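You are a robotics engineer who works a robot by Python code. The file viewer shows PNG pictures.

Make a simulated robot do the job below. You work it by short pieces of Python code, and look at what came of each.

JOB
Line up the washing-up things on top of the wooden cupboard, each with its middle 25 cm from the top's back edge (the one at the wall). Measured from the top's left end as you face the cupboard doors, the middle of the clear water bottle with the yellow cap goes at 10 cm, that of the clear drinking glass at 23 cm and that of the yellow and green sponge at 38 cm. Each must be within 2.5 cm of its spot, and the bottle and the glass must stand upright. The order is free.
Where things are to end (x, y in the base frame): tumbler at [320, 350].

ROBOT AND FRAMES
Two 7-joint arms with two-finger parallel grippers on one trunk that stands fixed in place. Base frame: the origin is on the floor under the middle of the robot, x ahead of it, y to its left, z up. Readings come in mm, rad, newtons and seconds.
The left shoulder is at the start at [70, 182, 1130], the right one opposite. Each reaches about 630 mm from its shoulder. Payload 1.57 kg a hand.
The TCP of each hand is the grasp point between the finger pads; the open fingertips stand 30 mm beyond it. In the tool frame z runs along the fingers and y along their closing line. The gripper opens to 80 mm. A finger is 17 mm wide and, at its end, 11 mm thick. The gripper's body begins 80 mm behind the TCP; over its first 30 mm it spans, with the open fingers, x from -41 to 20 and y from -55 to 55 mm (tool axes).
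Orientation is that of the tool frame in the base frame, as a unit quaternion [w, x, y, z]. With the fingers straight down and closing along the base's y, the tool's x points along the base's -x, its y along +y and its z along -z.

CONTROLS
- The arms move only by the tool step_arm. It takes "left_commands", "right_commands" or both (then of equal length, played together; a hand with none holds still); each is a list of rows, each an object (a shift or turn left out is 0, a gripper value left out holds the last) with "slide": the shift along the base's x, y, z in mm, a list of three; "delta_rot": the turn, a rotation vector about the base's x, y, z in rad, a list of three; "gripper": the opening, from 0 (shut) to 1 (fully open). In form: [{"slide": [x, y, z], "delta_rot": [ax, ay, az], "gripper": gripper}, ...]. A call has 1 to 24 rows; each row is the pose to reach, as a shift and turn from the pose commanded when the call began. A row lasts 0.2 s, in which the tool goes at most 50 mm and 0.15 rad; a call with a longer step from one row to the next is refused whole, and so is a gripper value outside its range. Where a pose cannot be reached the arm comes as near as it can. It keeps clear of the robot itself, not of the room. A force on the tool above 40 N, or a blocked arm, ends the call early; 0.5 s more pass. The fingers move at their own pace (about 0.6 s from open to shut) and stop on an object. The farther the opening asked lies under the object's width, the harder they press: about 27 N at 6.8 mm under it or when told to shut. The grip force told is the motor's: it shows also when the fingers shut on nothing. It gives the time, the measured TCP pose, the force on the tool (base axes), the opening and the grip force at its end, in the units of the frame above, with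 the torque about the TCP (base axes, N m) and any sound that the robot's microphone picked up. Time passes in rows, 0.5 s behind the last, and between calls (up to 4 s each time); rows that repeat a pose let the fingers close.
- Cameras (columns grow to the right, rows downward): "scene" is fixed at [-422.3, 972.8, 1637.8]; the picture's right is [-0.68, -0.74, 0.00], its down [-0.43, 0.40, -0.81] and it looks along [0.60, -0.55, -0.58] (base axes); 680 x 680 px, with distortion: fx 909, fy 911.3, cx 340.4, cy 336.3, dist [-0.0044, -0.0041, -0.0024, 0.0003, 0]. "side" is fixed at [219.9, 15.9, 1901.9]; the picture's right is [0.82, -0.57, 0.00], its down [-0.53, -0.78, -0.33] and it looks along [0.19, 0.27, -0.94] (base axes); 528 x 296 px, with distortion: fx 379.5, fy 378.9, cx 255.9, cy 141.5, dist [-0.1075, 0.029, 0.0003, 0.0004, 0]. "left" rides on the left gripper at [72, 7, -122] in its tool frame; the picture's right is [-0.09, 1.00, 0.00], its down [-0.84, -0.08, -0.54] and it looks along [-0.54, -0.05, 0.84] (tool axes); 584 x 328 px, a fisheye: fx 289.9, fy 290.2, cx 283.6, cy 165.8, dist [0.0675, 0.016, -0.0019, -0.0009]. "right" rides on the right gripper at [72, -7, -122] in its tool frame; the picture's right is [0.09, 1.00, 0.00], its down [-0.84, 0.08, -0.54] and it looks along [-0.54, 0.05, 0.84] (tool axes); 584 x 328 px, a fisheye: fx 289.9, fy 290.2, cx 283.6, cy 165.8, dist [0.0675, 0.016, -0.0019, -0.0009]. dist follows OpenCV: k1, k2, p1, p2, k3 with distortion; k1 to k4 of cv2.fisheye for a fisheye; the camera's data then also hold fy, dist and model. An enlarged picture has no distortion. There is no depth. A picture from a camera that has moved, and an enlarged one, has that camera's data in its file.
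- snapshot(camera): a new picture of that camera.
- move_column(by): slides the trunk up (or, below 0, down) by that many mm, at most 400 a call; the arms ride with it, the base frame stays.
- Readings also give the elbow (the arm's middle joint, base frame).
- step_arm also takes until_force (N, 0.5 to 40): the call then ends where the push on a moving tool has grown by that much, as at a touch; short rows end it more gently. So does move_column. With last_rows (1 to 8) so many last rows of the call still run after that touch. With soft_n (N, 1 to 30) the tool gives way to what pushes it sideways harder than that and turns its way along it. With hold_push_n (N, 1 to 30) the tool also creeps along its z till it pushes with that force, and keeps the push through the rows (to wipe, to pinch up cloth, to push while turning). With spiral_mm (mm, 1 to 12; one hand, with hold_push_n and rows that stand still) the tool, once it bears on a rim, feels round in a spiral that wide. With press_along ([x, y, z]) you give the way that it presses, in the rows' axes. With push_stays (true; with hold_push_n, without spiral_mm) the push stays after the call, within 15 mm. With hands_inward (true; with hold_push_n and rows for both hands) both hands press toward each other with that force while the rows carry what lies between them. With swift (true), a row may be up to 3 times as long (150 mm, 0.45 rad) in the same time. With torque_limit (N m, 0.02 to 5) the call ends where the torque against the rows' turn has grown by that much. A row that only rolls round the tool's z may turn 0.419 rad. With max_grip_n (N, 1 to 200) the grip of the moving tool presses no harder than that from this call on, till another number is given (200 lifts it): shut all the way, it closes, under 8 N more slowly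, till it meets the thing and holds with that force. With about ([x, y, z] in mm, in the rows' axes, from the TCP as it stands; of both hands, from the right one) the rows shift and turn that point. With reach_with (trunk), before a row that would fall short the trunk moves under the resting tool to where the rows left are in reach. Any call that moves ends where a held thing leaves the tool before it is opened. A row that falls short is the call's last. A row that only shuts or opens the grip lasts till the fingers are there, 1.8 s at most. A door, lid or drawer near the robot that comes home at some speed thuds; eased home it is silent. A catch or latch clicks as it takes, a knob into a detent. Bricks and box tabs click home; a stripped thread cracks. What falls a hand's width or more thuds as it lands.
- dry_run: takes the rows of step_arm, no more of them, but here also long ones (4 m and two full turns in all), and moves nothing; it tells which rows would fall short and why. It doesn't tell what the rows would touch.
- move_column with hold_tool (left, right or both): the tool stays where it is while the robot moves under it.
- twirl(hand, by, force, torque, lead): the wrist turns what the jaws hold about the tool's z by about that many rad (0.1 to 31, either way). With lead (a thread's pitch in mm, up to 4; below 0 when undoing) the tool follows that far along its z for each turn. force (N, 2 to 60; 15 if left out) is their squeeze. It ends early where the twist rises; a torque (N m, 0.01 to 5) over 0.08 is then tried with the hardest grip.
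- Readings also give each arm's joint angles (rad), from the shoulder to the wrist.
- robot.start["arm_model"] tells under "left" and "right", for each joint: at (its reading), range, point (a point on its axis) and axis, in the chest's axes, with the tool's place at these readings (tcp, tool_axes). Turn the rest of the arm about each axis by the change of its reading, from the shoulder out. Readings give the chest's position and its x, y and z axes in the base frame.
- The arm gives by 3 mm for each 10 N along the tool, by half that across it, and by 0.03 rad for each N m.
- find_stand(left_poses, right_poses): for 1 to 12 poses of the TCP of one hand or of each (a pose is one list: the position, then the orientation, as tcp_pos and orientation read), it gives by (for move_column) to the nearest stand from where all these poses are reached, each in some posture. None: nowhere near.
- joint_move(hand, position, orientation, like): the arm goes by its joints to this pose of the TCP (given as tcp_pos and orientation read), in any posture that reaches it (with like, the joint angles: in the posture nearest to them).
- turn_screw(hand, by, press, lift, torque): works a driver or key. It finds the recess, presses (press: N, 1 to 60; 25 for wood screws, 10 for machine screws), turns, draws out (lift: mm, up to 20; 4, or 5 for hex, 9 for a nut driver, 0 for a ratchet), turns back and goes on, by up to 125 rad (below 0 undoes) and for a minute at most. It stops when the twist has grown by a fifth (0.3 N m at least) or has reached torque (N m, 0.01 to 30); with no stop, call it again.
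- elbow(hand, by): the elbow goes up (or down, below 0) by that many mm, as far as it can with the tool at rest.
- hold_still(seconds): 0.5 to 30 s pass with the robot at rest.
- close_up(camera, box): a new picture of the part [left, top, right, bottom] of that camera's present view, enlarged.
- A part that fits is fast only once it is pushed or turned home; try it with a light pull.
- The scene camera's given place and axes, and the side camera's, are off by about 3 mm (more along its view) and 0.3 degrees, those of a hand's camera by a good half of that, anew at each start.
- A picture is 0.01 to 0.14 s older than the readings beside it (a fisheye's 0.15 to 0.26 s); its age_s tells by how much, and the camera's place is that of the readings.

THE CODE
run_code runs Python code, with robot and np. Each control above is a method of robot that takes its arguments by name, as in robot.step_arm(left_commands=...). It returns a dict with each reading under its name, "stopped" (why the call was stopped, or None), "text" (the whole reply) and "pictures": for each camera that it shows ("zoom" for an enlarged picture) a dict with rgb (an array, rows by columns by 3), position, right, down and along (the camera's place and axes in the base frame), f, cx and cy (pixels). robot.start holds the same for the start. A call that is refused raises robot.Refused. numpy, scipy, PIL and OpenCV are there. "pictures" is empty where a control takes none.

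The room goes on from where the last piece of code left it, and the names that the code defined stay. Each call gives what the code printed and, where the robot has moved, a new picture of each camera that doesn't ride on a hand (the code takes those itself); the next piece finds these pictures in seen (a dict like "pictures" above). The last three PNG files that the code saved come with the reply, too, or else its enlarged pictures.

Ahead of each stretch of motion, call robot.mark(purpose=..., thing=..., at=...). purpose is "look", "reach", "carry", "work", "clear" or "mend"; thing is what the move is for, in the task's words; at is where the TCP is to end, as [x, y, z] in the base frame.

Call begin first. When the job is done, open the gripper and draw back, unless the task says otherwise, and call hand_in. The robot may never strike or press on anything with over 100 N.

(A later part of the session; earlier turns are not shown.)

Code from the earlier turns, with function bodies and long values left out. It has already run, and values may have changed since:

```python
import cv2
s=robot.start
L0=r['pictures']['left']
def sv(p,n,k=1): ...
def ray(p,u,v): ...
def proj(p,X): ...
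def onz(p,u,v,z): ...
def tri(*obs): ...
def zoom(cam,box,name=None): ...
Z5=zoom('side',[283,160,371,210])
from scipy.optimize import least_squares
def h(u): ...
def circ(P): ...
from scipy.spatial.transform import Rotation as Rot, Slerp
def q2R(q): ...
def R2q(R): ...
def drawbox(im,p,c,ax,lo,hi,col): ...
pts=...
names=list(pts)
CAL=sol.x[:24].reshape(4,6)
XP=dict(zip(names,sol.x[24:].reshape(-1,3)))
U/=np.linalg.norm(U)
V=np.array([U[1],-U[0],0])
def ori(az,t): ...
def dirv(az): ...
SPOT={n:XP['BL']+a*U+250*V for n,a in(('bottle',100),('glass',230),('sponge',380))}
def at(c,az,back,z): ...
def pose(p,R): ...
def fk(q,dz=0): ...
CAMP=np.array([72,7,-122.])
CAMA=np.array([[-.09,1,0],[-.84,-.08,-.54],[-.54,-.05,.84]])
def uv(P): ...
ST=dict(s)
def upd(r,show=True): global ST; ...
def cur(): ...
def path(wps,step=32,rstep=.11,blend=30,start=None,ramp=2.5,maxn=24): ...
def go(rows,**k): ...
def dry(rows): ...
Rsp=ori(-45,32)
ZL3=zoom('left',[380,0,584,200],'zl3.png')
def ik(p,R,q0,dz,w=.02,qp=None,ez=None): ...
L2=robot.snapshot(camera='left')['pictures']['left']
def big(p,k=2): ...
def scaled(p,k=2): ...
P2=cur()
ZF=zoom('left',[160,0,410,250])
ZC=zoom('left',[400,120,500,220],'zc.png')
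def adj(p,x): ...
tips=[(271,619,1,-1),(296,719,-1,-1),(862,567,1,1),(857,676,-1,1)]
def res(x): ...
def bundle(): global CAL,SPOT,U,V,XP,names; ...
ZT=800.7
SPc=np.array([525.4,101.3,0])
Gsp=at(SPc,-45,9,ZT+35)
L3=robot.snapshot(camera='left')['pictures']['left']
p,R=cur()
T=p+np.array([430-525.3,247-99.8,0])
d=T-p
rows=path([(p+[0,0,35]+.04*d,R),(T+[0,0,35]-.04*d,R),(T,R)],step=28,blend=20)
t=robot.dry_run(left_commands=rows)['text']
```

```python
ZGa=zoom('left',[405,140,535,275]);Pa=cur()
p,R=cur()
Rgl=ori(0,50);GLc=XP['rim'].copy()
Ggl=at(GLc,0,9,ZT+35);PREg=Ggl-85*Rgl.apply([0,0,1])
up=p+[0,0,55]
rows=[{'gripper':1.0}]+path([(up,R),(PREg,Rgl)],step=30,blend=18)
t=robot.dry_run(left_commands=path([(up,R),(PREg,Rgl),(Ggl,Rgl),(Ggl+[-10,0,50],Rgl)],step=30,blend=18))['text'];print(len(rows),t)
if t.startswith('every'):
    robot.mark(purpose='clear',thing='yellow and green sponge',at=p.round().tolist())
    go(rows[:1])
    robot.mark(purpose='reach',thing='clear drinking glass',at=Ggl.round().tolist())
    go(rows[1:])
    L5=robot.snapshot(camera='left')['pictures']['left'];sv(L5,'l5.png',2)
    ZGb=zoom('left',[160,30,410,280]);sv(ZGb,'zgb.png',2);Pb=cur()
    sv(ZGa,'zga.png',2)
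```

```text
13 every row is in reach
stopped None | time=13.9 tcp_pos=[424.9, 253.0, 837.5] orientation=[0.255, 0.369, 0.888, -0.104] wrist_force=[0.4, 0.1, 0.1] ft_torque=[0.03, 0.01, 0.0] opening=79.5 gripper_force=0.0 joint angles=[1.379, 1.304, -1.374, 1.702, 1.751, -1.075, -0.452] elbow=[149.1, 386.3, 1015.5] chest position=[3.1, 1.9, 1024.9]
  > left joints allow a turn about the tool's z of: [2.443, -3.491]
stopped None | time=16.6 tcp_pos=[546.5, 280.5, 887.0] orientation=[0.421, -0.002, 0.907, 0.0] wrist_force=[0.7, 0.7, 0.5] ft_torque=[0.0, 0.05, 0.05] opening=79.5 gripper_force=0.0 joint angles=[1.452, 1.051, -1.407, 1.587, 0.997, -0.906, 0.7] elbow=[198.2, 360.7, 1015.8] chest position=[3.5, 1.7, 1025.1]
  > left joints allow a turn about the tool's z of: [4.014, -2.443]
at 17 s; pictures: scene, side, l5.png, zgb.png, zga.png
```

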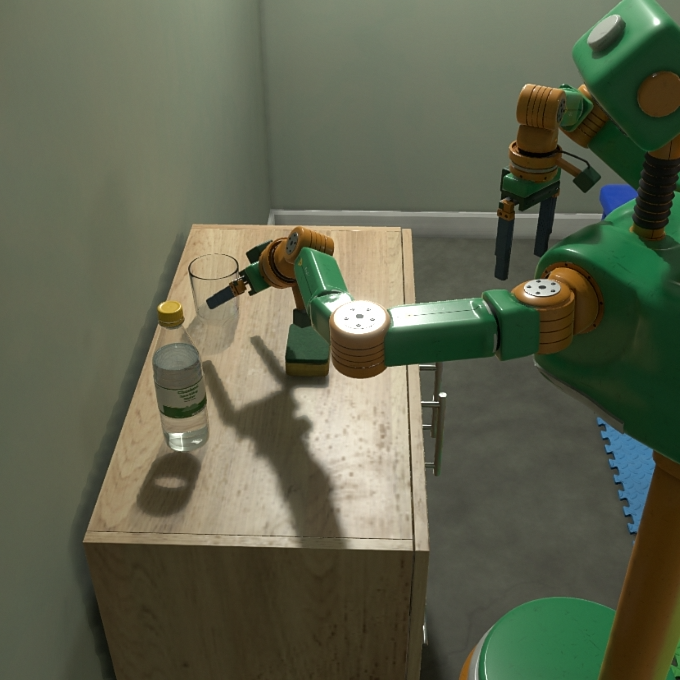

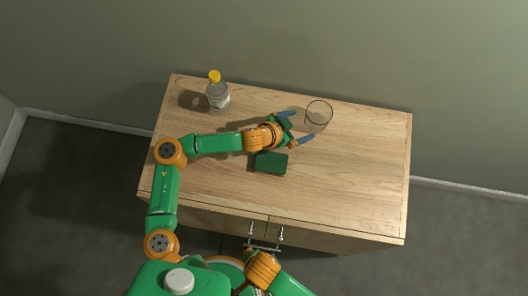

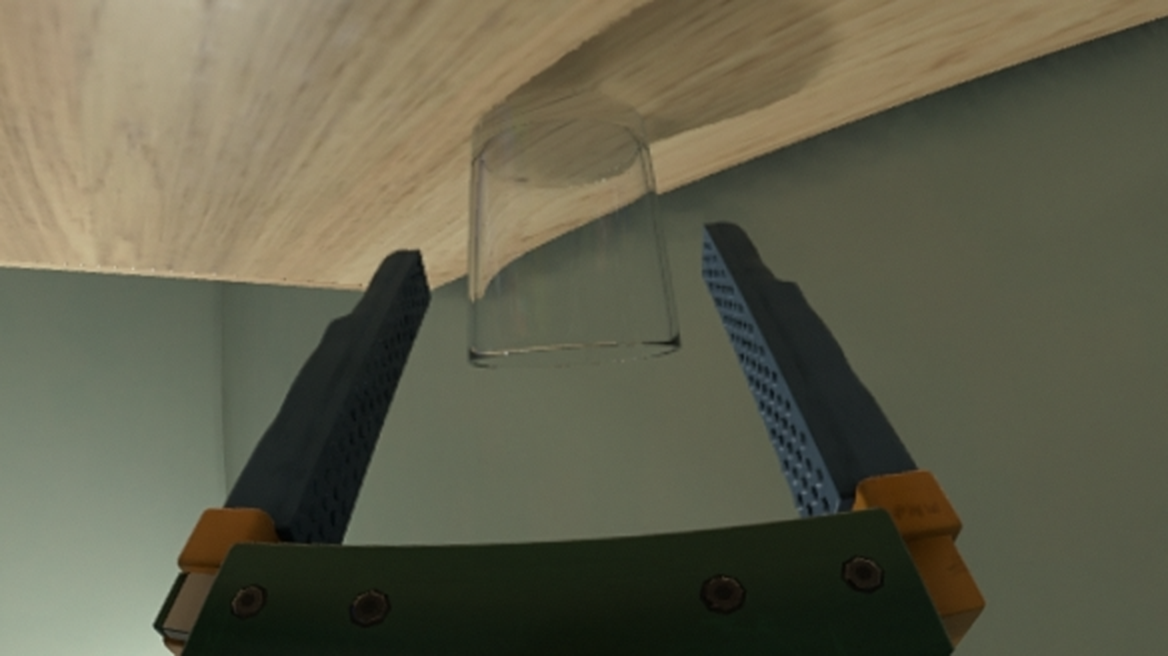

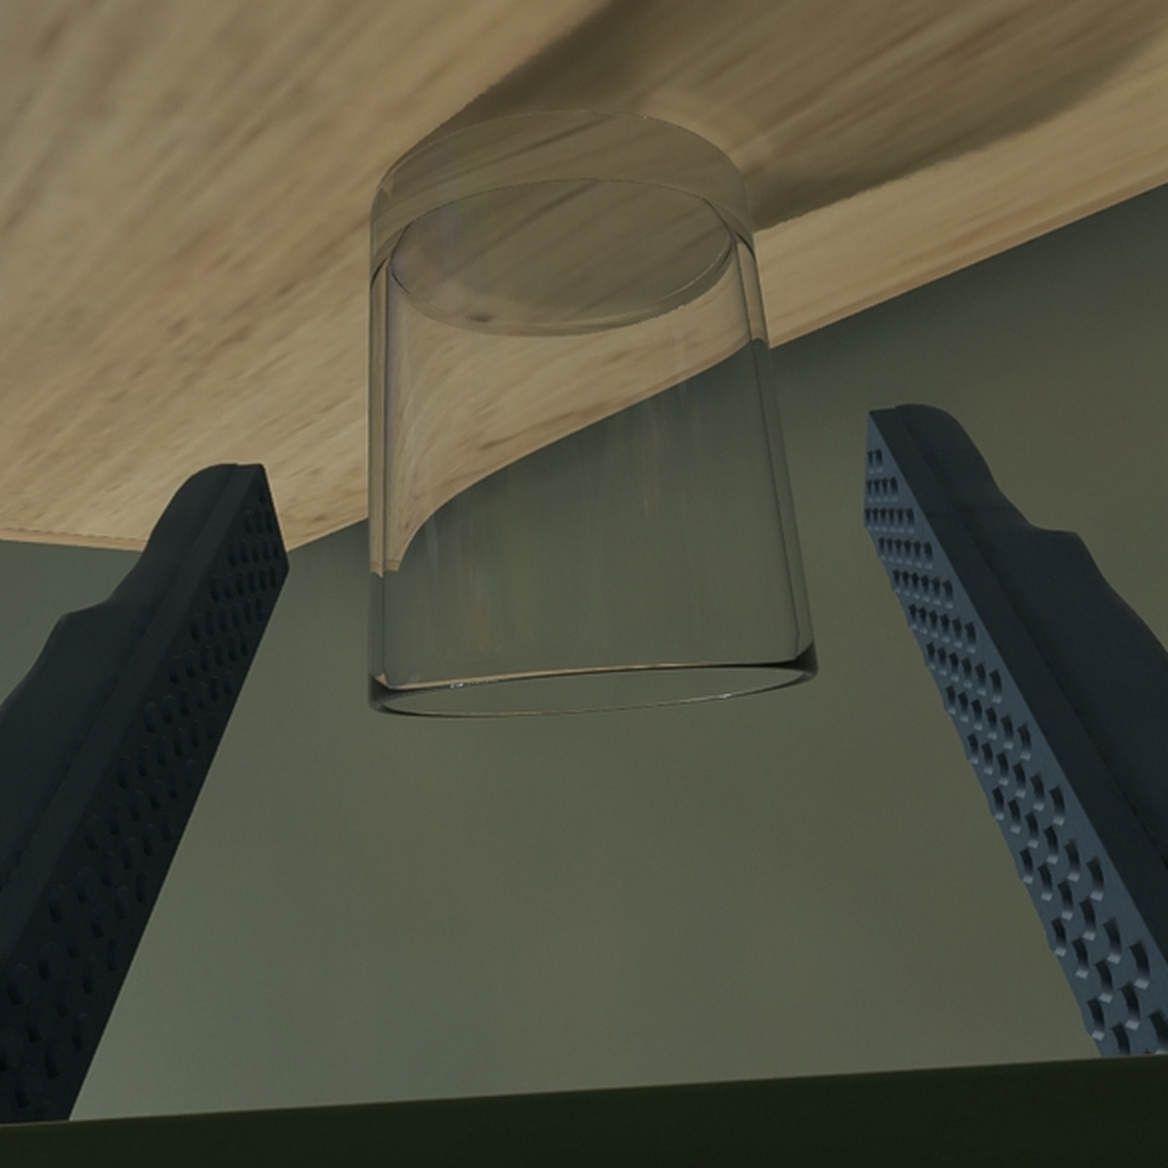

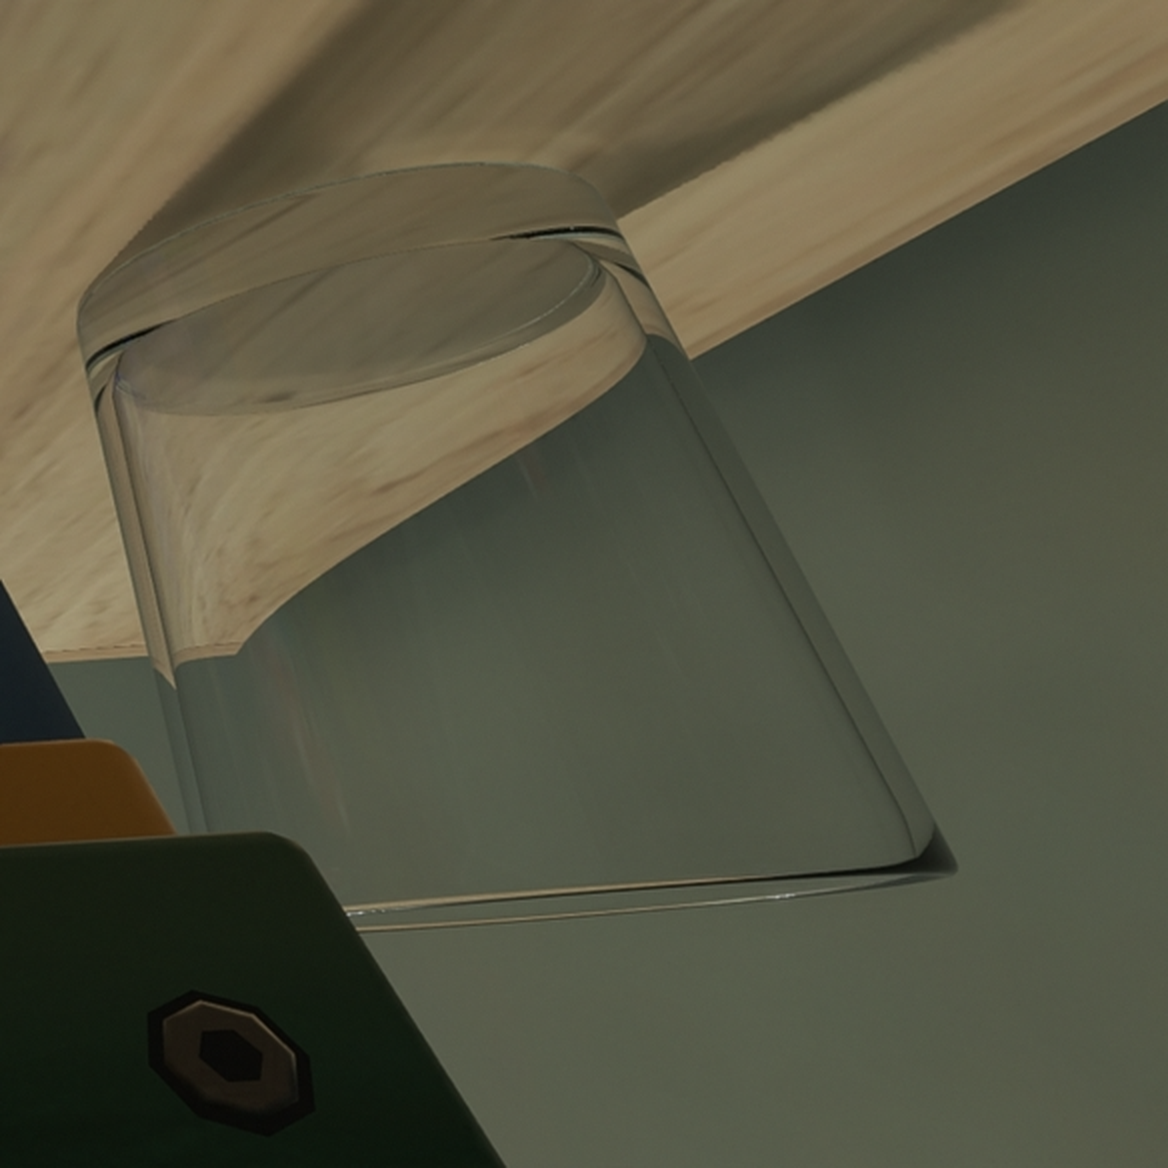

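```python
pb=adj(ZGb,CAL[2]);print('cam in tool',Pb[1].inv().apply(ZGb['position']-Pb[0]),Pb[1].inv().apply(pb['position']-Pb[0]),pb['position'])
def onx(p,u,v,x):
    o,d=ray(p,u,v);return o+d*(x-o[0])/d[0]
def cylfit(p,l,r,x):
    o,a=ray(p,*l);_,b=ray(p,*r);A=np.arctan2(a[1],a[0]);B=np.arctan2(b[1],b[0]);m=(A+B)/2;D=(x-o[0])/np.cos(m)
    tl=D*np.cos((A-B)/2)
    return 'y',round(o[1]+D*np.sin(m),1),'dia',round(2*D*np.sin(abs(A-B)/2),1),'z',round(o[2]+tl*a[2]/np.hypot(*a[:2]),1),round(o[2]+tl*b[2]/np.hypot(*b[:2]),1)
for l,r in [((368,700),(819,668)),((369,385),(771,348)),((371,215),(745,185))]:
    print(cylfit(pb,(h(l[0]),h(l[1])),(h(r[0]),h(r[1])),620.4))
T=[]
for u,v in [(262,464),(289,568),(869,411),(864,523)]:
    o,d=ray(pb,h(u),h(v));z=Pb[1].apply([0,0,1]);k=(30-(o-Pb[0])@z)/(d@z);T.append(o+k*d)
print(np.round(T,1),np.mean(T,0),'nominal',Pb[0]+30*z)
pa=adj(ZGa,CAL[2])
print(cylfit(pa,(h(152),h(665)),(h(790),h(550)),620.4))
im=big(ZGb)
for hh,rr in((0,35),(91.5,39.7)):
    t=np.linspace(0,2*np.pi,80);q=proj(scaled(pb),np.c_[GLc[0]+rr*np.cos(t),GLc[1]+rr*np.sin(t),np.full(80,ZT+hh)]);cv2.polylines(im,[np.int32(q)],True,(255,0,0),1)
sv(im,'o.png')
```

```text
cam in tool [  69.73391199    6.5622578  -124.20526676] [  71.79920857    8.03176702 -123.48270316] [405.81345206 288.0632207  911.85370262]
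('y', np.float64(280.7), 'dia', np.float64(79.2), 'z', np.float64(892.5), np.float64(892.2))
('y', np.float64(280.4), 'dia', np.float64(73.4), 'z', np.float64(835.9), np.float64(834.2))
('y', np.float64(280.2), 'dia', np.float64(69.6), 'z', np.float64(803.4), np.float64(802.6))
[[565.7 239.  863.2]
 [576.4 239.2 875.8]
 [565.1 322.1 862.7]
 [576.1 322.2 875.6]] [570.84672557 280.64059073 869.33200652] nominal [569.4132488  280.55052536 867.63558737]
('y', np.float64(280.4), 'dia', np.float64(75.4), 'z', np.float64(856.8), np.float64(854.9))
at 17 s; pictures: o.png
```

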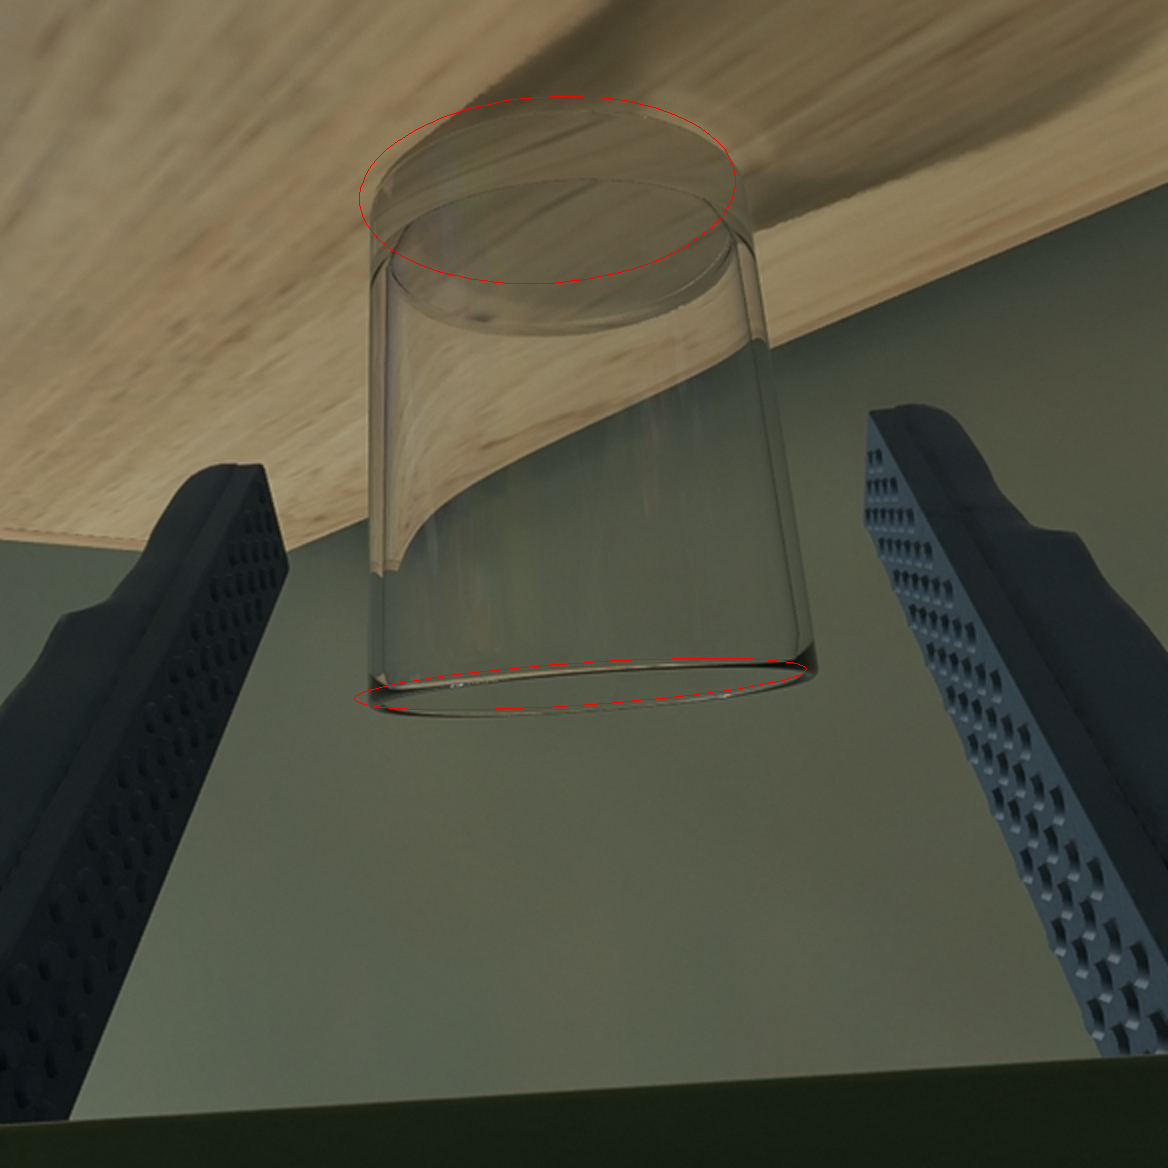

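```python
p,R=cur()
Ggl=np.array([611,280.4,835.5])
robot.mark(purpose='reach',thing='clear drinking glass',at=Ggl.round().tolist())
rows=path([(Ggl,R)],step=17)
t=robot.dry_run(left_commands=rows)['text'];print(len(rows),t)
if t.startswith('every'):
    go(rows)
    L6=robot.snapshot(camera='left')['pictures']['left'];sv(L6,'l6.png',2)
    sv(zoom('side',[240,90,380,185]),'zs.png',2)
```

```text
8 every row is in reach
stopped None | time=18.7 tcp_pos=[609.9, 279.6, 838.8] orientation=[0.421, 0.0, 0.907, 0.0] wrist_force=[0.5, -0.5, 0.4] ft_torque=[0.03, 0.0, 0.01] opening=79.5 gripper_force=0.1 joint angles=[1.367, 0.714, -1.408, 0.984, 1.101, -0.679, 0.428] elbow=[249.3, 307.9, 991.3] chest position=[3.6, 2.5, 1025.4]
  > left joints allow a turn about the tool's z of: [3.491, -2.793]
at 19 s; pictures: scene, side, l6.png, zs.png
```

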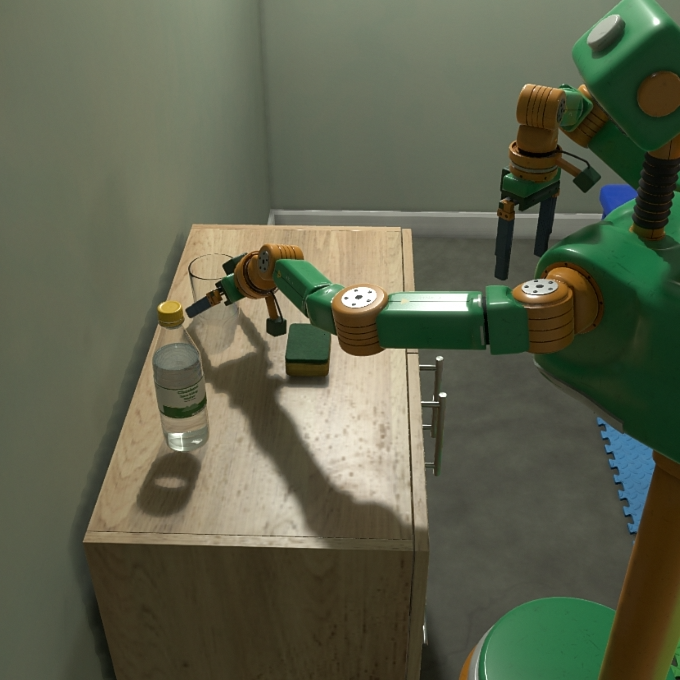

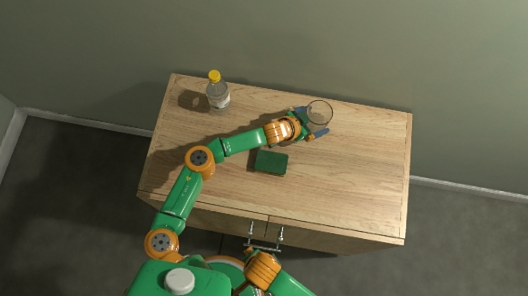

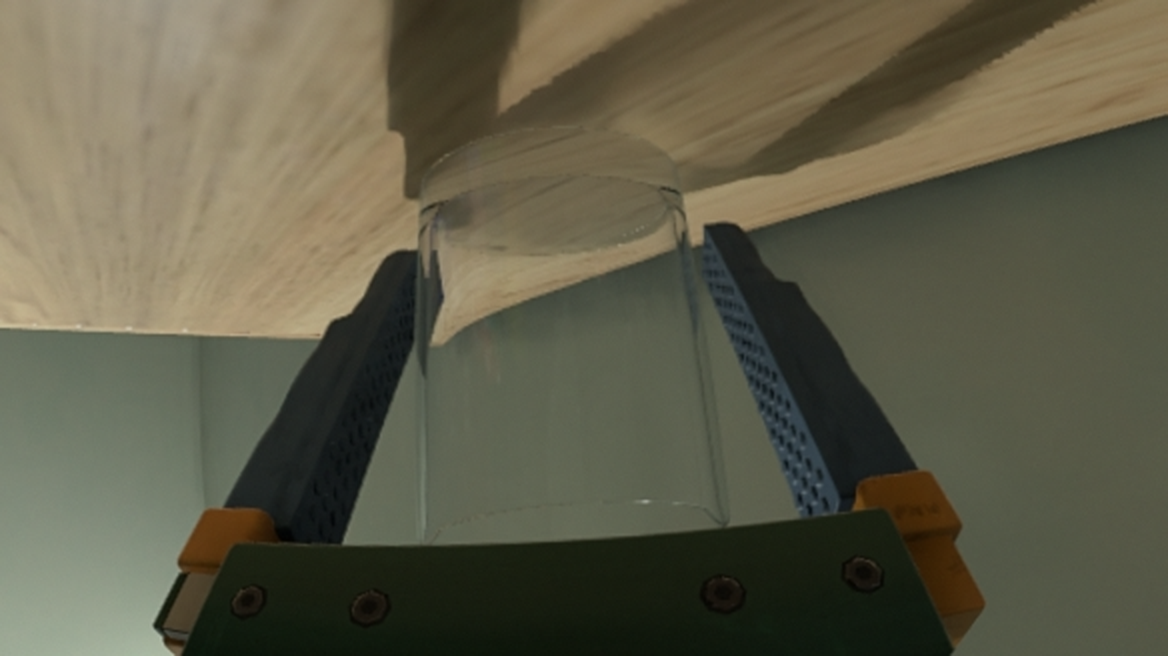

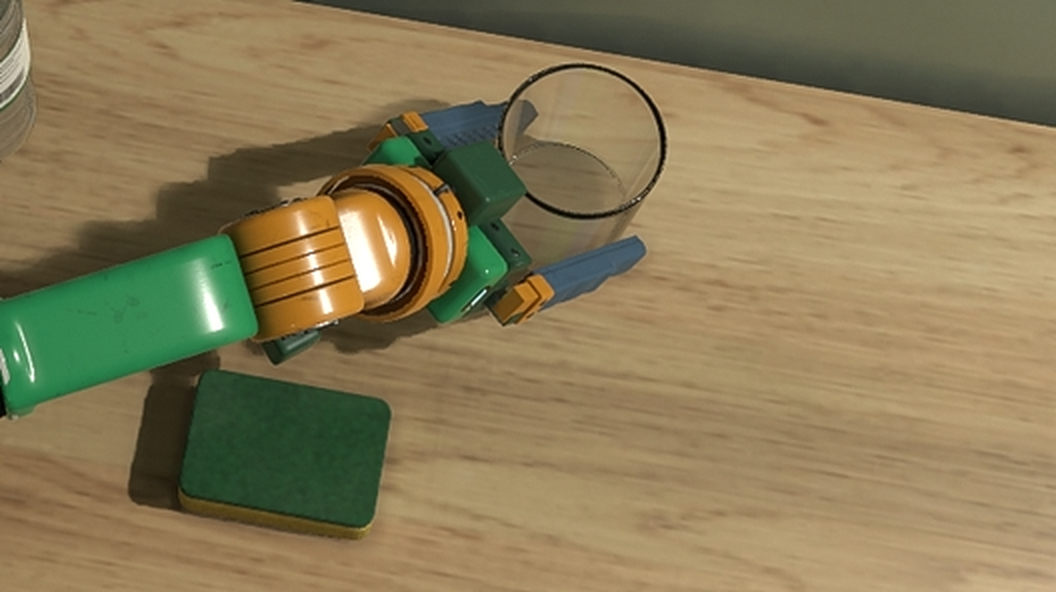

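```python
go([{'gripper':0.0}],max_grip_n=20)
def longrows(wps):
    p,R=cur();return [{'slide':(np.array(w[0])-p).tolist(),'delta_rot':(w[1]*R.inv()).as_rotvec().tolist()} for w in wps]
p,R=cur()
TG=np.array([322.,351.5,0]);TB=np.array([230.5,443.5,0])
def plan(azg,azb,azb2,tb=50):
    Rg=ori(azg,50);Pg=at(TG,azg,10,p[2]);Rb=ori(azb,tb);Gb=at(XP['cap'],azb,8,ZT+105);Rb2=ori(azb2,tb);Pb_=at(TB,azb2,8,ZT+105)
    zz=np.array([0,0,1.])
    return [(p+[0,0,60],R),((p+Pg)/2+[0,0,60],R),(Pg+[0,0,50],Rg),(Pg,Rg),(Pg-55*Rg.apply(zz),Rg),(Pg-55*Rg.apply(zz)+[0,0,70],Rg),(Gb-85*Rb.apply(zz),Rb),(Gb,Rb),((Gb+Pb_)/2+[0,0,30],Rb),(Pb_,Rb2),(Pb_-85*Rb2.apply(zz),Rb2)]
for a in ((0,15,15),(-15,10,0),(-25,10,-10)):
    print(a,robot.dry_run(left_commands=longrows(plan(*a)))['text'])
for dz in (-105,-35,15):
    q=np.array(ST['left_joint angles']);print('dz',dz)
    for w in plan(-5,15,5):
        q,e=ik(w[0],w[1],q,dz,w=.02);P=fk(q,dz)[0];print(w[0].round(),q.round(2),round(e,1),'elb',P[3].round(),'wr',P[5].round())
```

```text
stopped None | time=19.6 tcp_pos=[610.1, 280.0, 838.6] orientation=[0.423, -0.001, 0.906, -0.002] wrist_force=[1.3, -1.0, 1.8] ft_torque=[0.05, -0.06, -0.02] opening=74.2 gripper_force=16.0 joint angles=[1.361, 0.717, -1.405, 0.981, 1.108, -0.67, 0.421] elbow=[246.9, 311.0, 991.2] chest position=[3.7, 2.2, 1025.5]
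  > left joints allow a turn about the tool's z of: [3.491, -2.793]
(0, 15, 15) every row is in reach
(-15, 10, 0) every row is in reach
(-25, 10, -10) every row is in reach
dz -105
[610. 280. 899.] [ 1.5   0.72 -1.37  0.98  1.18 -0.82  0.34] 0.0 elb [ 249.  309. 1017.] wr [ 449.  281. 1033.]
[461. 316. 899.] [ 1.44  1.47 -1.4   1.99  1.07 -0.88  0.69] 0.0 elb [ 114.  397. 1024.] wr [ 300.  317. 1033.]
[312. 352. 889.] [ 1.56  2.26 -1.58  2.36  1.55 -0.69  0.03] 0.0 elb [ -51.  365. 1026.] wr [ 152.  366. 1024.]
[312. 352. 839.] [ 1.59  2.23 -1.86  2.32  1.32 -0.5   0.06] 0.0 elb [ -46.  368. 1017.] wr [152. 366. 974.]
[270. 356. 874.] [ 1.62  2.49 -1.68  2.41  1.68 -0.7  -0.26] 0.0 elb [ -89.  332. 1014.] wr [ 110.  370. 1009.]
[270. 356. 944.] [ 1.6   2.44 -1.27  2.37  1.92 -0.94 -0.17] 0.0 elb [ -84.  338. 1028.] wr [ 110.  370. 1079.]
[335. 472. 960.] [ 1.44  2.05 -1.18  1.9   1.59 -0.95  0.17] 0.0 elb [ -11.  385. 1044.] wr [ 180.  431. 1095.]
[398. 489. 906.] [ 1.35  1.79 -1.33  1.65  1.47 -0.73  0.2 ] 0.0 elb [  46.  400. 1036.] wr [ 243.  448. 1041.]
[310. 466. 936.] [ 1.43  2.2  -1.3   2.02  1.6  -0.81  0.14] 0.0 elb [ -39.  371. 1047.] wr [ 155.  424. 1071.]
[223. 443. 906.] [ 2.42  2.54 -1.49  2.1   1.56 -1.59 -0.38] 0.0 elb [-42. 324. 902.] wr [  62.  429. 1041.]
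[158. 437. 960.] [ 2.27  2.51 -1.08  2.02  1.81 -1.83 -0.37] 0.0 elb [-62. 327. 927.] wr [  -3.  423. 1095.]
dz -35
[610. 280. 899.] [ 1.34  0.68 -1.4   0.91  1.13 -0.63  0.38] 0.0 elb [ 249.  303. 1056.] wr [ 449.  281. 1033.]
[461. 316. 899.] [ 1.19  1.44 -1.44  1.94  0.77 -0.67  0.9 ] 0.0 elb [ 119.  395. 1079.] wr [ 300.  317. 1033.]
[312. 352. 889.] [ 1.06  2.12 -1.69  2.29  0.68 -0.15  0.78] 0.0 elb [ -14.  380. 1139.] wr [ 152.  366. 1024.]
[312. 352. 839.] [ 1.48  2.04 -2.17  2.17  0.46 -0.17  0.8 ] 0.0 elb [ -13.  385. 1090.] wr [152. 366. 974.]
[270. 356. 874.] [ 1.12  2.26 -1.9   2.31  0.49 -0.01  0.82] 0.0 elb [ -43.  364. 1142.] wr [ 110.  370. 1009.]
[270. 356. 944.] [ 0.72  2.49 -1.46  2.41  0.57  0.16  1.04] 0.0 elb [ -34.  332. 1217.] wr [ 110.  370. 1079.]
[335. 472. 960.] [ 0.36  2.28 -1.08  1.96  0.78  0.06  1.29] 0.0 elb [  35.  360. 1218.] wr [ 180.  431. 1095.]
[398. 489. 906.] [-0.05  1.95 -0.67  1.62  0.77 -0.02  1.27] 0.0 elb [  91.  390. 1162.] wr [ 243.  448. 1041.]
[310. 466. 936.] [ 0.64  2.24 -1.31  2.04  0.68 -0.02  1.22] 0.0 elb [   4.  367. 1194.] wr [ 155.  424. 1071.]
[223. 443. 906.] [ 0.86  2.42 -1.79  2.07  0.53  0.34  0.96] 0.0 elb [ -46.  343. 1189.] wr [  62.  429. 1041.]
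[158. 437. 960.] [ 0.04  2.54 -1.92  2.08  1.15  1.17  0.47] 0.0 elb [  55.  323. 1262.] wr [  -3.  423. 1095.]
dz 15
[610. 280. 899.] [ 1.22  0.6  -1.4   0.74  1.17 -0.48  0.3 ] 0.0 elb [ 253.  286. 1083.] wr [ 449.  281. 1033.]
[461. 316. 899.] [ 0.9   1.36 -1.32  1.85  0.53 -0.56  1.06] 0.0 elb [ 126.  391. 1107.] wr [ 300.  317. 1033.]
[312. 352. 889.] [ 1.4   2.02 -2.12  2.17  0.21 -0.16  1.09] 0.0 elb [  -8.  387. 1147.] wr [ 152.  366. 1024.]
[312. 352. 839.] [ 1.64  1.87 -2.54  2.   -0.84 -0.21  2.08] 0.0 elb [  18.  394. 1123.] wr [152. 366. 974.]
[270. 356. 874.] [ 1.39  2.15 -2.25  2.17 -0.87 -0.06  2.02] 0.0 elb [ -36.  374. 1150.] wr [ 110.  370. 1009.]
[270. 356. 944.] [ 1.03  2.31 -1.77  2.35 -0.77  0.02  2.15] 0.0 elb [ -45.  358. 1209.] wr [ 110.  370. 1079.]
[335. 472. 960.] [ 0.48  2.09 -1.22  1.93 -0.43 -0.08  2.35] 0.0 elb [  35.  382. 1228.] wr [ 180.  431. 1095.]
[398. 489. 906.] [-0.24  1.77 -0.52  1.53 -0.34 -0.07  2.26] 0.0 elb [  96.  398. 1172.] wr [ 243.  448. 1041.]
[310. 466. 936.] [ 0.68  2.08 -1.48  1.98 -0.65 -0.14  2.45] 0.0 elb [  17.  384. 1213.] wr [ 155.  424. 1071.]
[223. 443. 906.] [ 1.45  2.42 -2.08  1.98 -0.7   0.3   1.91] 0.0 elb [ -82.  340. 1153.] wr [  62.  429. 1041.]
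[158. 437. 960.] [ 0.72  2.54 -2.    2.05  0.71  0.65  0.68] 0.0 elb [ -47.  323. 1266.] wr [  -3.  423. 1095.]
at 20 s; pictures: scene, side
```

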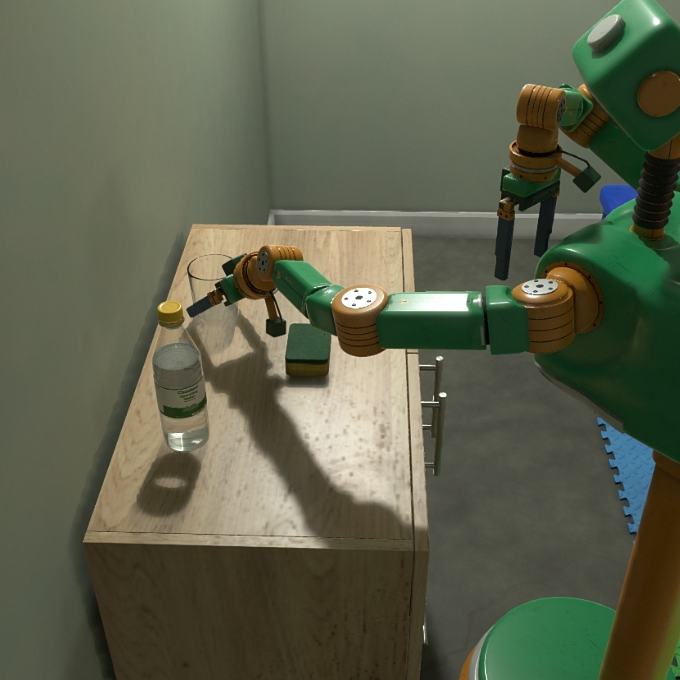

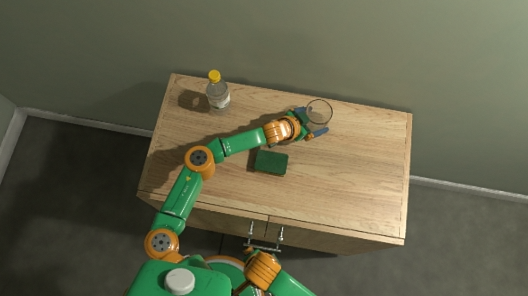

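```python
p,R=cur();zg=p[2];Rg0=R
Rg=Rot.from_euler('z',-8,degrees=True)*R
Pg=at(TG,-8,10.3,zg)
d=Pg-p
rows=path([(p+[0,0,58]+.03*d,R),(Pg+[0,0,55]-.06*d,Rg),(Pg+[0,0,6],Rg)],step=27,blend=22,ramp=3)
t=robot.dry_run(left_commands=rows)['text'];print(len(rows),t)
L7=robot.snapshot(camera='left')['pictures']['left']
if t.startswith('every'):
    robot.mark(purpose='carry',thing='clear drinking glass',at=Pg.round().tolist())
    go(rows)
    L8=robot.snapshot(camera='left')['pictures']['left'];sv(np.vstack([L7['rgb'],L8['rgb']]),'l8.png',2)
```

```text
18 every row is in reach
stopped None | time=23.7 tcp_pos=[310.8, 351.9, 842.8] orientation=[0.419, 0.062, 0.905, -0.031] wrist_force=[-1.0, 0.5, -3.1] ft_torque=[-0.02, 0.02, 0.0] opening=74.2 gripper_force=16.8 joint angles=[1.414, 2.215, -1.758, 2.306, 1.499, -0.408, -0.086] elbow=[-43.2, 372.0, 1042.8] chest position=[1.1, 1.9, 1028.3]
  > left joints allow a turn about the tool's z of: [6.283, -3.142]
at 24 s; pictures: scene, side, l8.png
```

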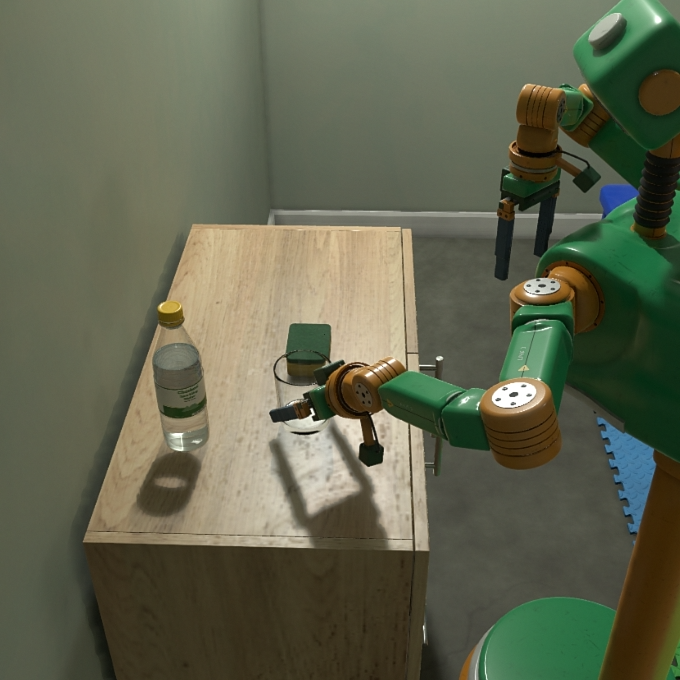

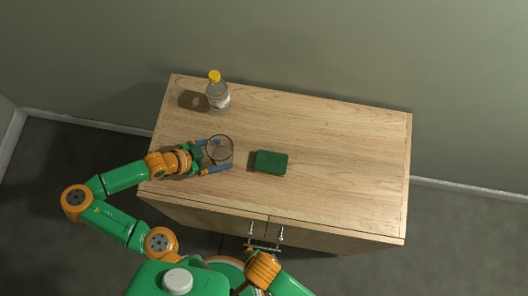

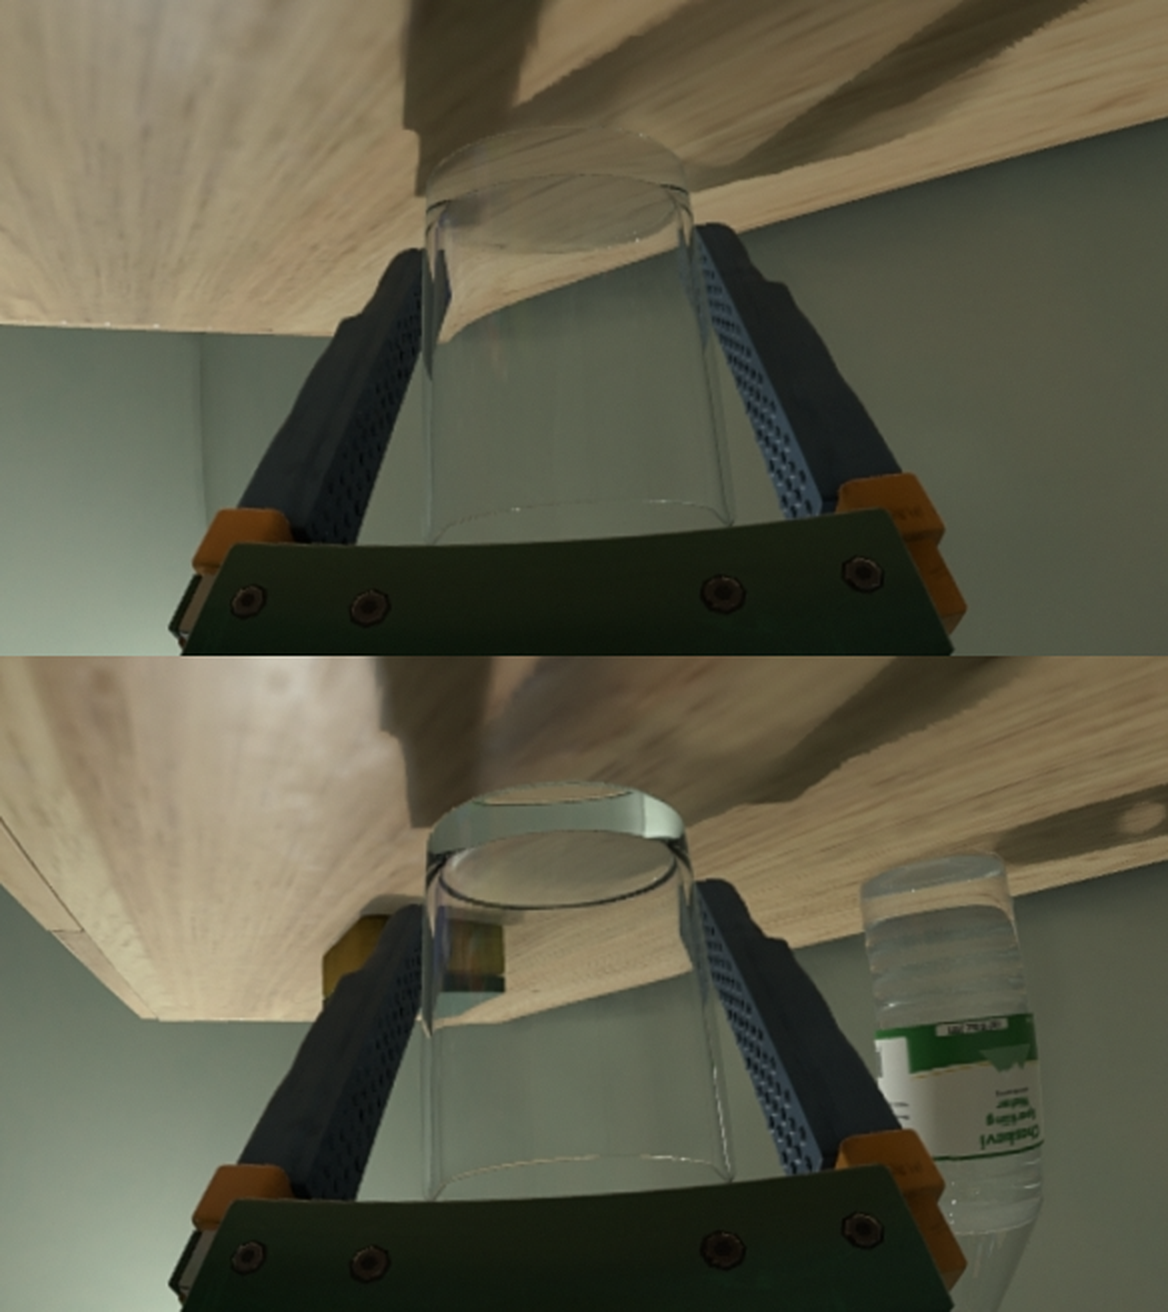

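```python
go([{'slide':[min(k,3)*.4,min(k,3)*.25,-1.5*k]} for k in range(1,7)],until_force=3)
sv(zoom('scene',[240,320,400,480]),'zs.png')
L9=robot.snapshot(camera='left')['pictures']['left'];sv(L9,'l9.png',2)
```

```text
stopped stopped in row 6 (left hand): the force on the tool changed by as much as was asked; the commanded pose now lies on the row's line, as far along as the tool got | time=25.3 tcp_pos=[311.1, 354.4, 838.3] orientation=[0.42, 0.062, 0.905, -0.031] wrist_force=[-0.1, 0.6, -3.3] ft_torque=[0.0, -0.02, -0.01] opening=74.2 gripper_force=15.9 joint angles=[1.41, 2.206, -1.777, 2.292, 1.499, -0.386, -0.099] elbow=[-40.6, 370.3, 1042.0] chest position=[1.1, 1.9, 1028.3]
  > left joints allow a turn about the tool's z of: [6.283, -3.142]
  > stopped in row 6 (left hand): the force on the tool changed by as much as was asked; the commanded pose now lies on the row's line, as far along as the tool got
at 25 s; pictures: scene, side, zs.png, l9.png
```

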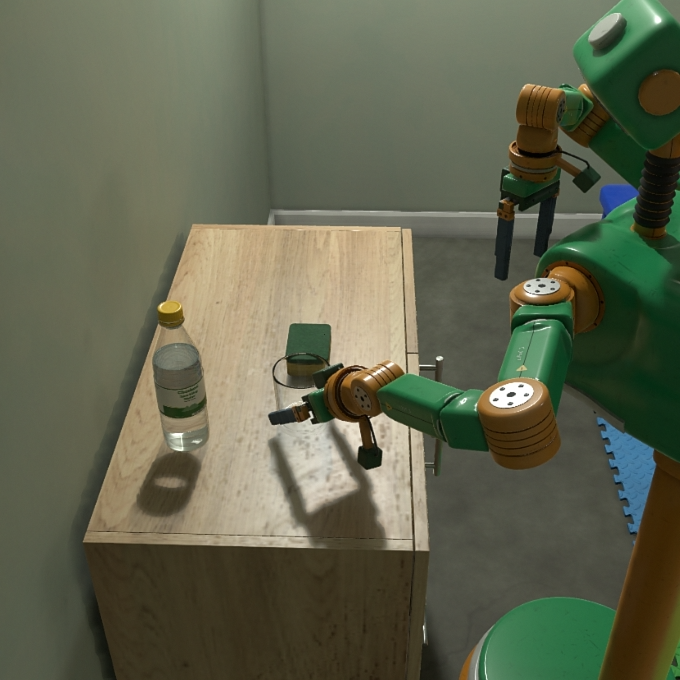

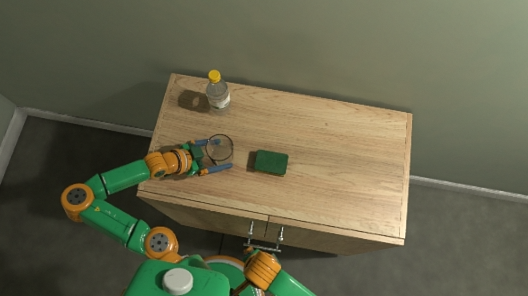

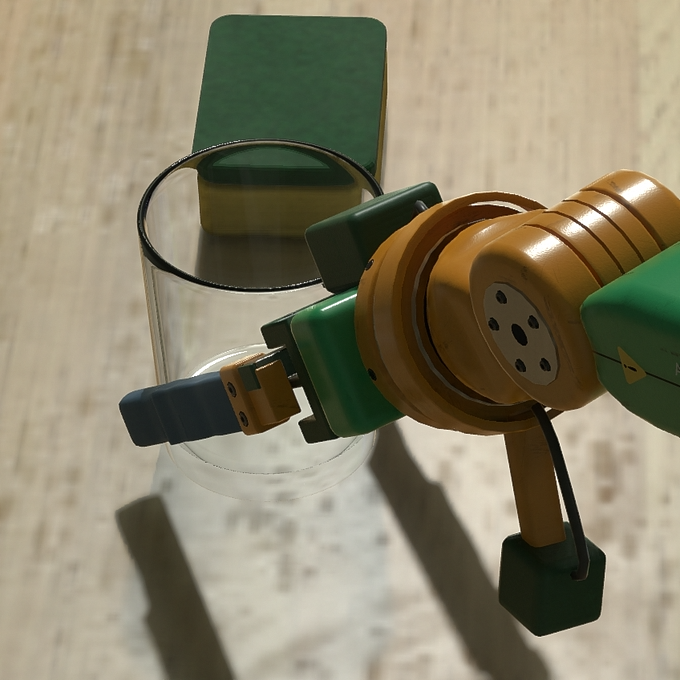

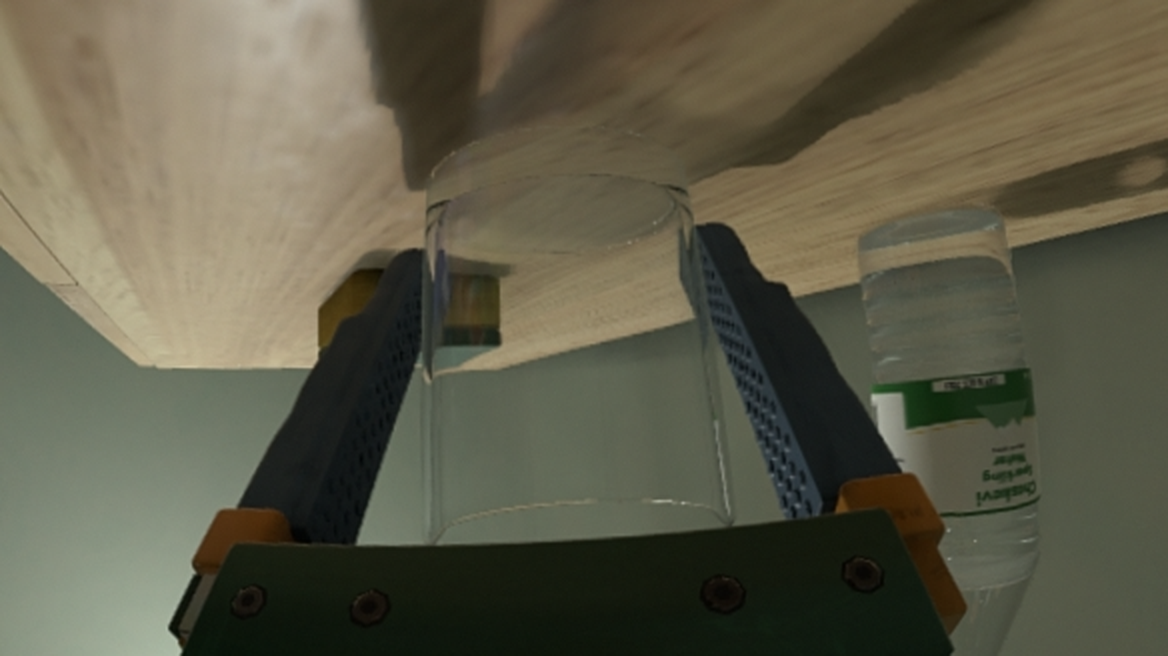

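```python
def boxpts(lo,hi,d=4):
    g=[np.linspace(a,b,max(2,int(abs(b-a)/d)+1)) for a,b in zip(lo,hi)];return np.array(np.meshgrid(*g)).reshape(3,-1).T
HAND=np.vstack([boxpts([-8.5,40,-80],[8.5,53,30],3),boxpts([-8.5,-53,-80],[8.5,-40,30],3),boxpts([-41,-55,-110],[20,55,-80],6),boxpts([-38,-38,-230],[38,38,-110],10),CAMP+boxpts([-14,-14,-27],[14,14,1])@CAMA])
GLP=[(0,35),(92,40)];BOP=[(0,32),(140,32),(188,15),(192,17.5),(217,16)]
def clear(rows,c,prof,start=None):
    p,R=start or cur();hs=np.arange(0,prof[-1][0]+.1,1.);rs=np.interp(hs,*zip(*prof));out=[]
    seq=[{'slide':[0,0,0],'delta_rot':[0,0,0]}]+rows
    for a,b in zip(seq,seq[1:]):
        m=1e9
        for f in(.33,.66,1):
            sl=(1-f)*np.array(a['slide'])+f*np.array(b['slide']);rv=(1-f)*np.array(a['delta_rot'])+f*np.array(b['delta_rot'])
            H=p+sl+(Rot.from_rotvec(rv)*R).apply(HAND);rr=np.hypot(H[:,0]-c[0],H[:,1]-c[1])
            m=min(m,np.hypot(np.maximum(rr[:,None]-rs,0),H[:,2:3]-ZT-hs).min())
        out.append(round(float(m)))
    return out
p,R=cur();zz=np.array([0,0,1.]);GLn=p+10.3*dirv(-8);print(GLn)
BO=XP['cap'].copy()
def route(azb,tb):
    Rb=ori(azb,tb);Gb=at(BO,azb,8,ZT+106);PREb=Gb+[0,0,40]-78*dirv(azb)
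    o1=p-60*R.apply(zz)
    return Rb,Gb,PREb,[(o1,R),(o1+[-4,18,58],R),(PREb,Rb)]
for azb,az2,tb in((15,15,46),(15,25,46),(15,5,46),(20,35,46)):
    Rb,Gb,PREb,w=route(azb,tb);rows=path(w,step=24,blend=16,ramp=3)
    print(azb,az2,tb,len(rows),clear(rows,GLn,GLP),clear(rows,BO,BOP))
    Rb2=ori(az2,tb);Pb2=at(TB,az2,8,ZT+106)
    w2=w+[(Gb,Rb),(Gb+[0,0,25],Rb),(Pb2+[0,0,25],Rb2),(Pb2,Rb2),(Pb2+[0,0,60]-90*dirv(az2),Rb2)]
    rows=path(w2,step=36,blend=2,ramp=1)
    print(len(rows),clear(rows,GLn,GLP),robot.dry_run(left_commands=rows)['text'])
```

```text
[321.29976111 352.96651706 838.3       ]
15 15 46 13 [3, 3, 3, 4, 6, 4, 10, 17, 20, 22, 25, 34, 42] [75, 77, 83, 91, 98, 96, 88, 73, 59, 49, 41, 39, 39]
20 [3, 3, 4, 7, 18, 21, 24, 35, 51, 59, 68, 53, 34, 22, 22, 30, 39, 53, 84, 111] every row is in reach
15 25 46 13 [3, 3, 3, 4, 6, 4, 10, 17, 20, 22, 25, 34, 42] [75, 77, 83, 91, 98, 96, 88, 73, 59, 49, 41, 39, 39]
20 [3, 3, 4, 7, 18, 21, 24, 35, 51, 59, 68, 54, 36, 24, 23, 28, 37, 47, 74, 99] every row is in reach
15 5 46 13 [3, 3, 3, 4, 6, 4, 10, 17, 20, 22, 25, 34, 42] [75, 77, 83, 91, 98, 96, 88, 73, 59, 49, 41, 39, 39]
20 [3, 3, 4, 7, 18, 21, 24, 35, 51, 59, 68, 52, 32, 21, 22, 33, 44, 61, 94, 122] every row is in reach
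20 35 46 13 [3, 3, 3, 4, 6, 4, 10, 17, 20, 22, 25, 33, 41] [75, 77, 83, 91, 98, 96, 89, 74, 61, 50, 42, 40, 39]
21 [3, 3, 4, 7, 18, 20, 22, 25, 38, 51, 61, 69, 56, 39, 28, 26, 29, 35, 42, 65, 88] left hand would fall short: row 18, 19, 20, 21 (row 18: joint 2, 4 at its end (1 is at the shoulder); short by 13.0 mm and 0.0 rad; the last pose is in reach with the trunk moved by -50.0 mm; with reach_with the robot looks for a place from which the rows are in reach)
at 25 s; pictures: scene, side
```

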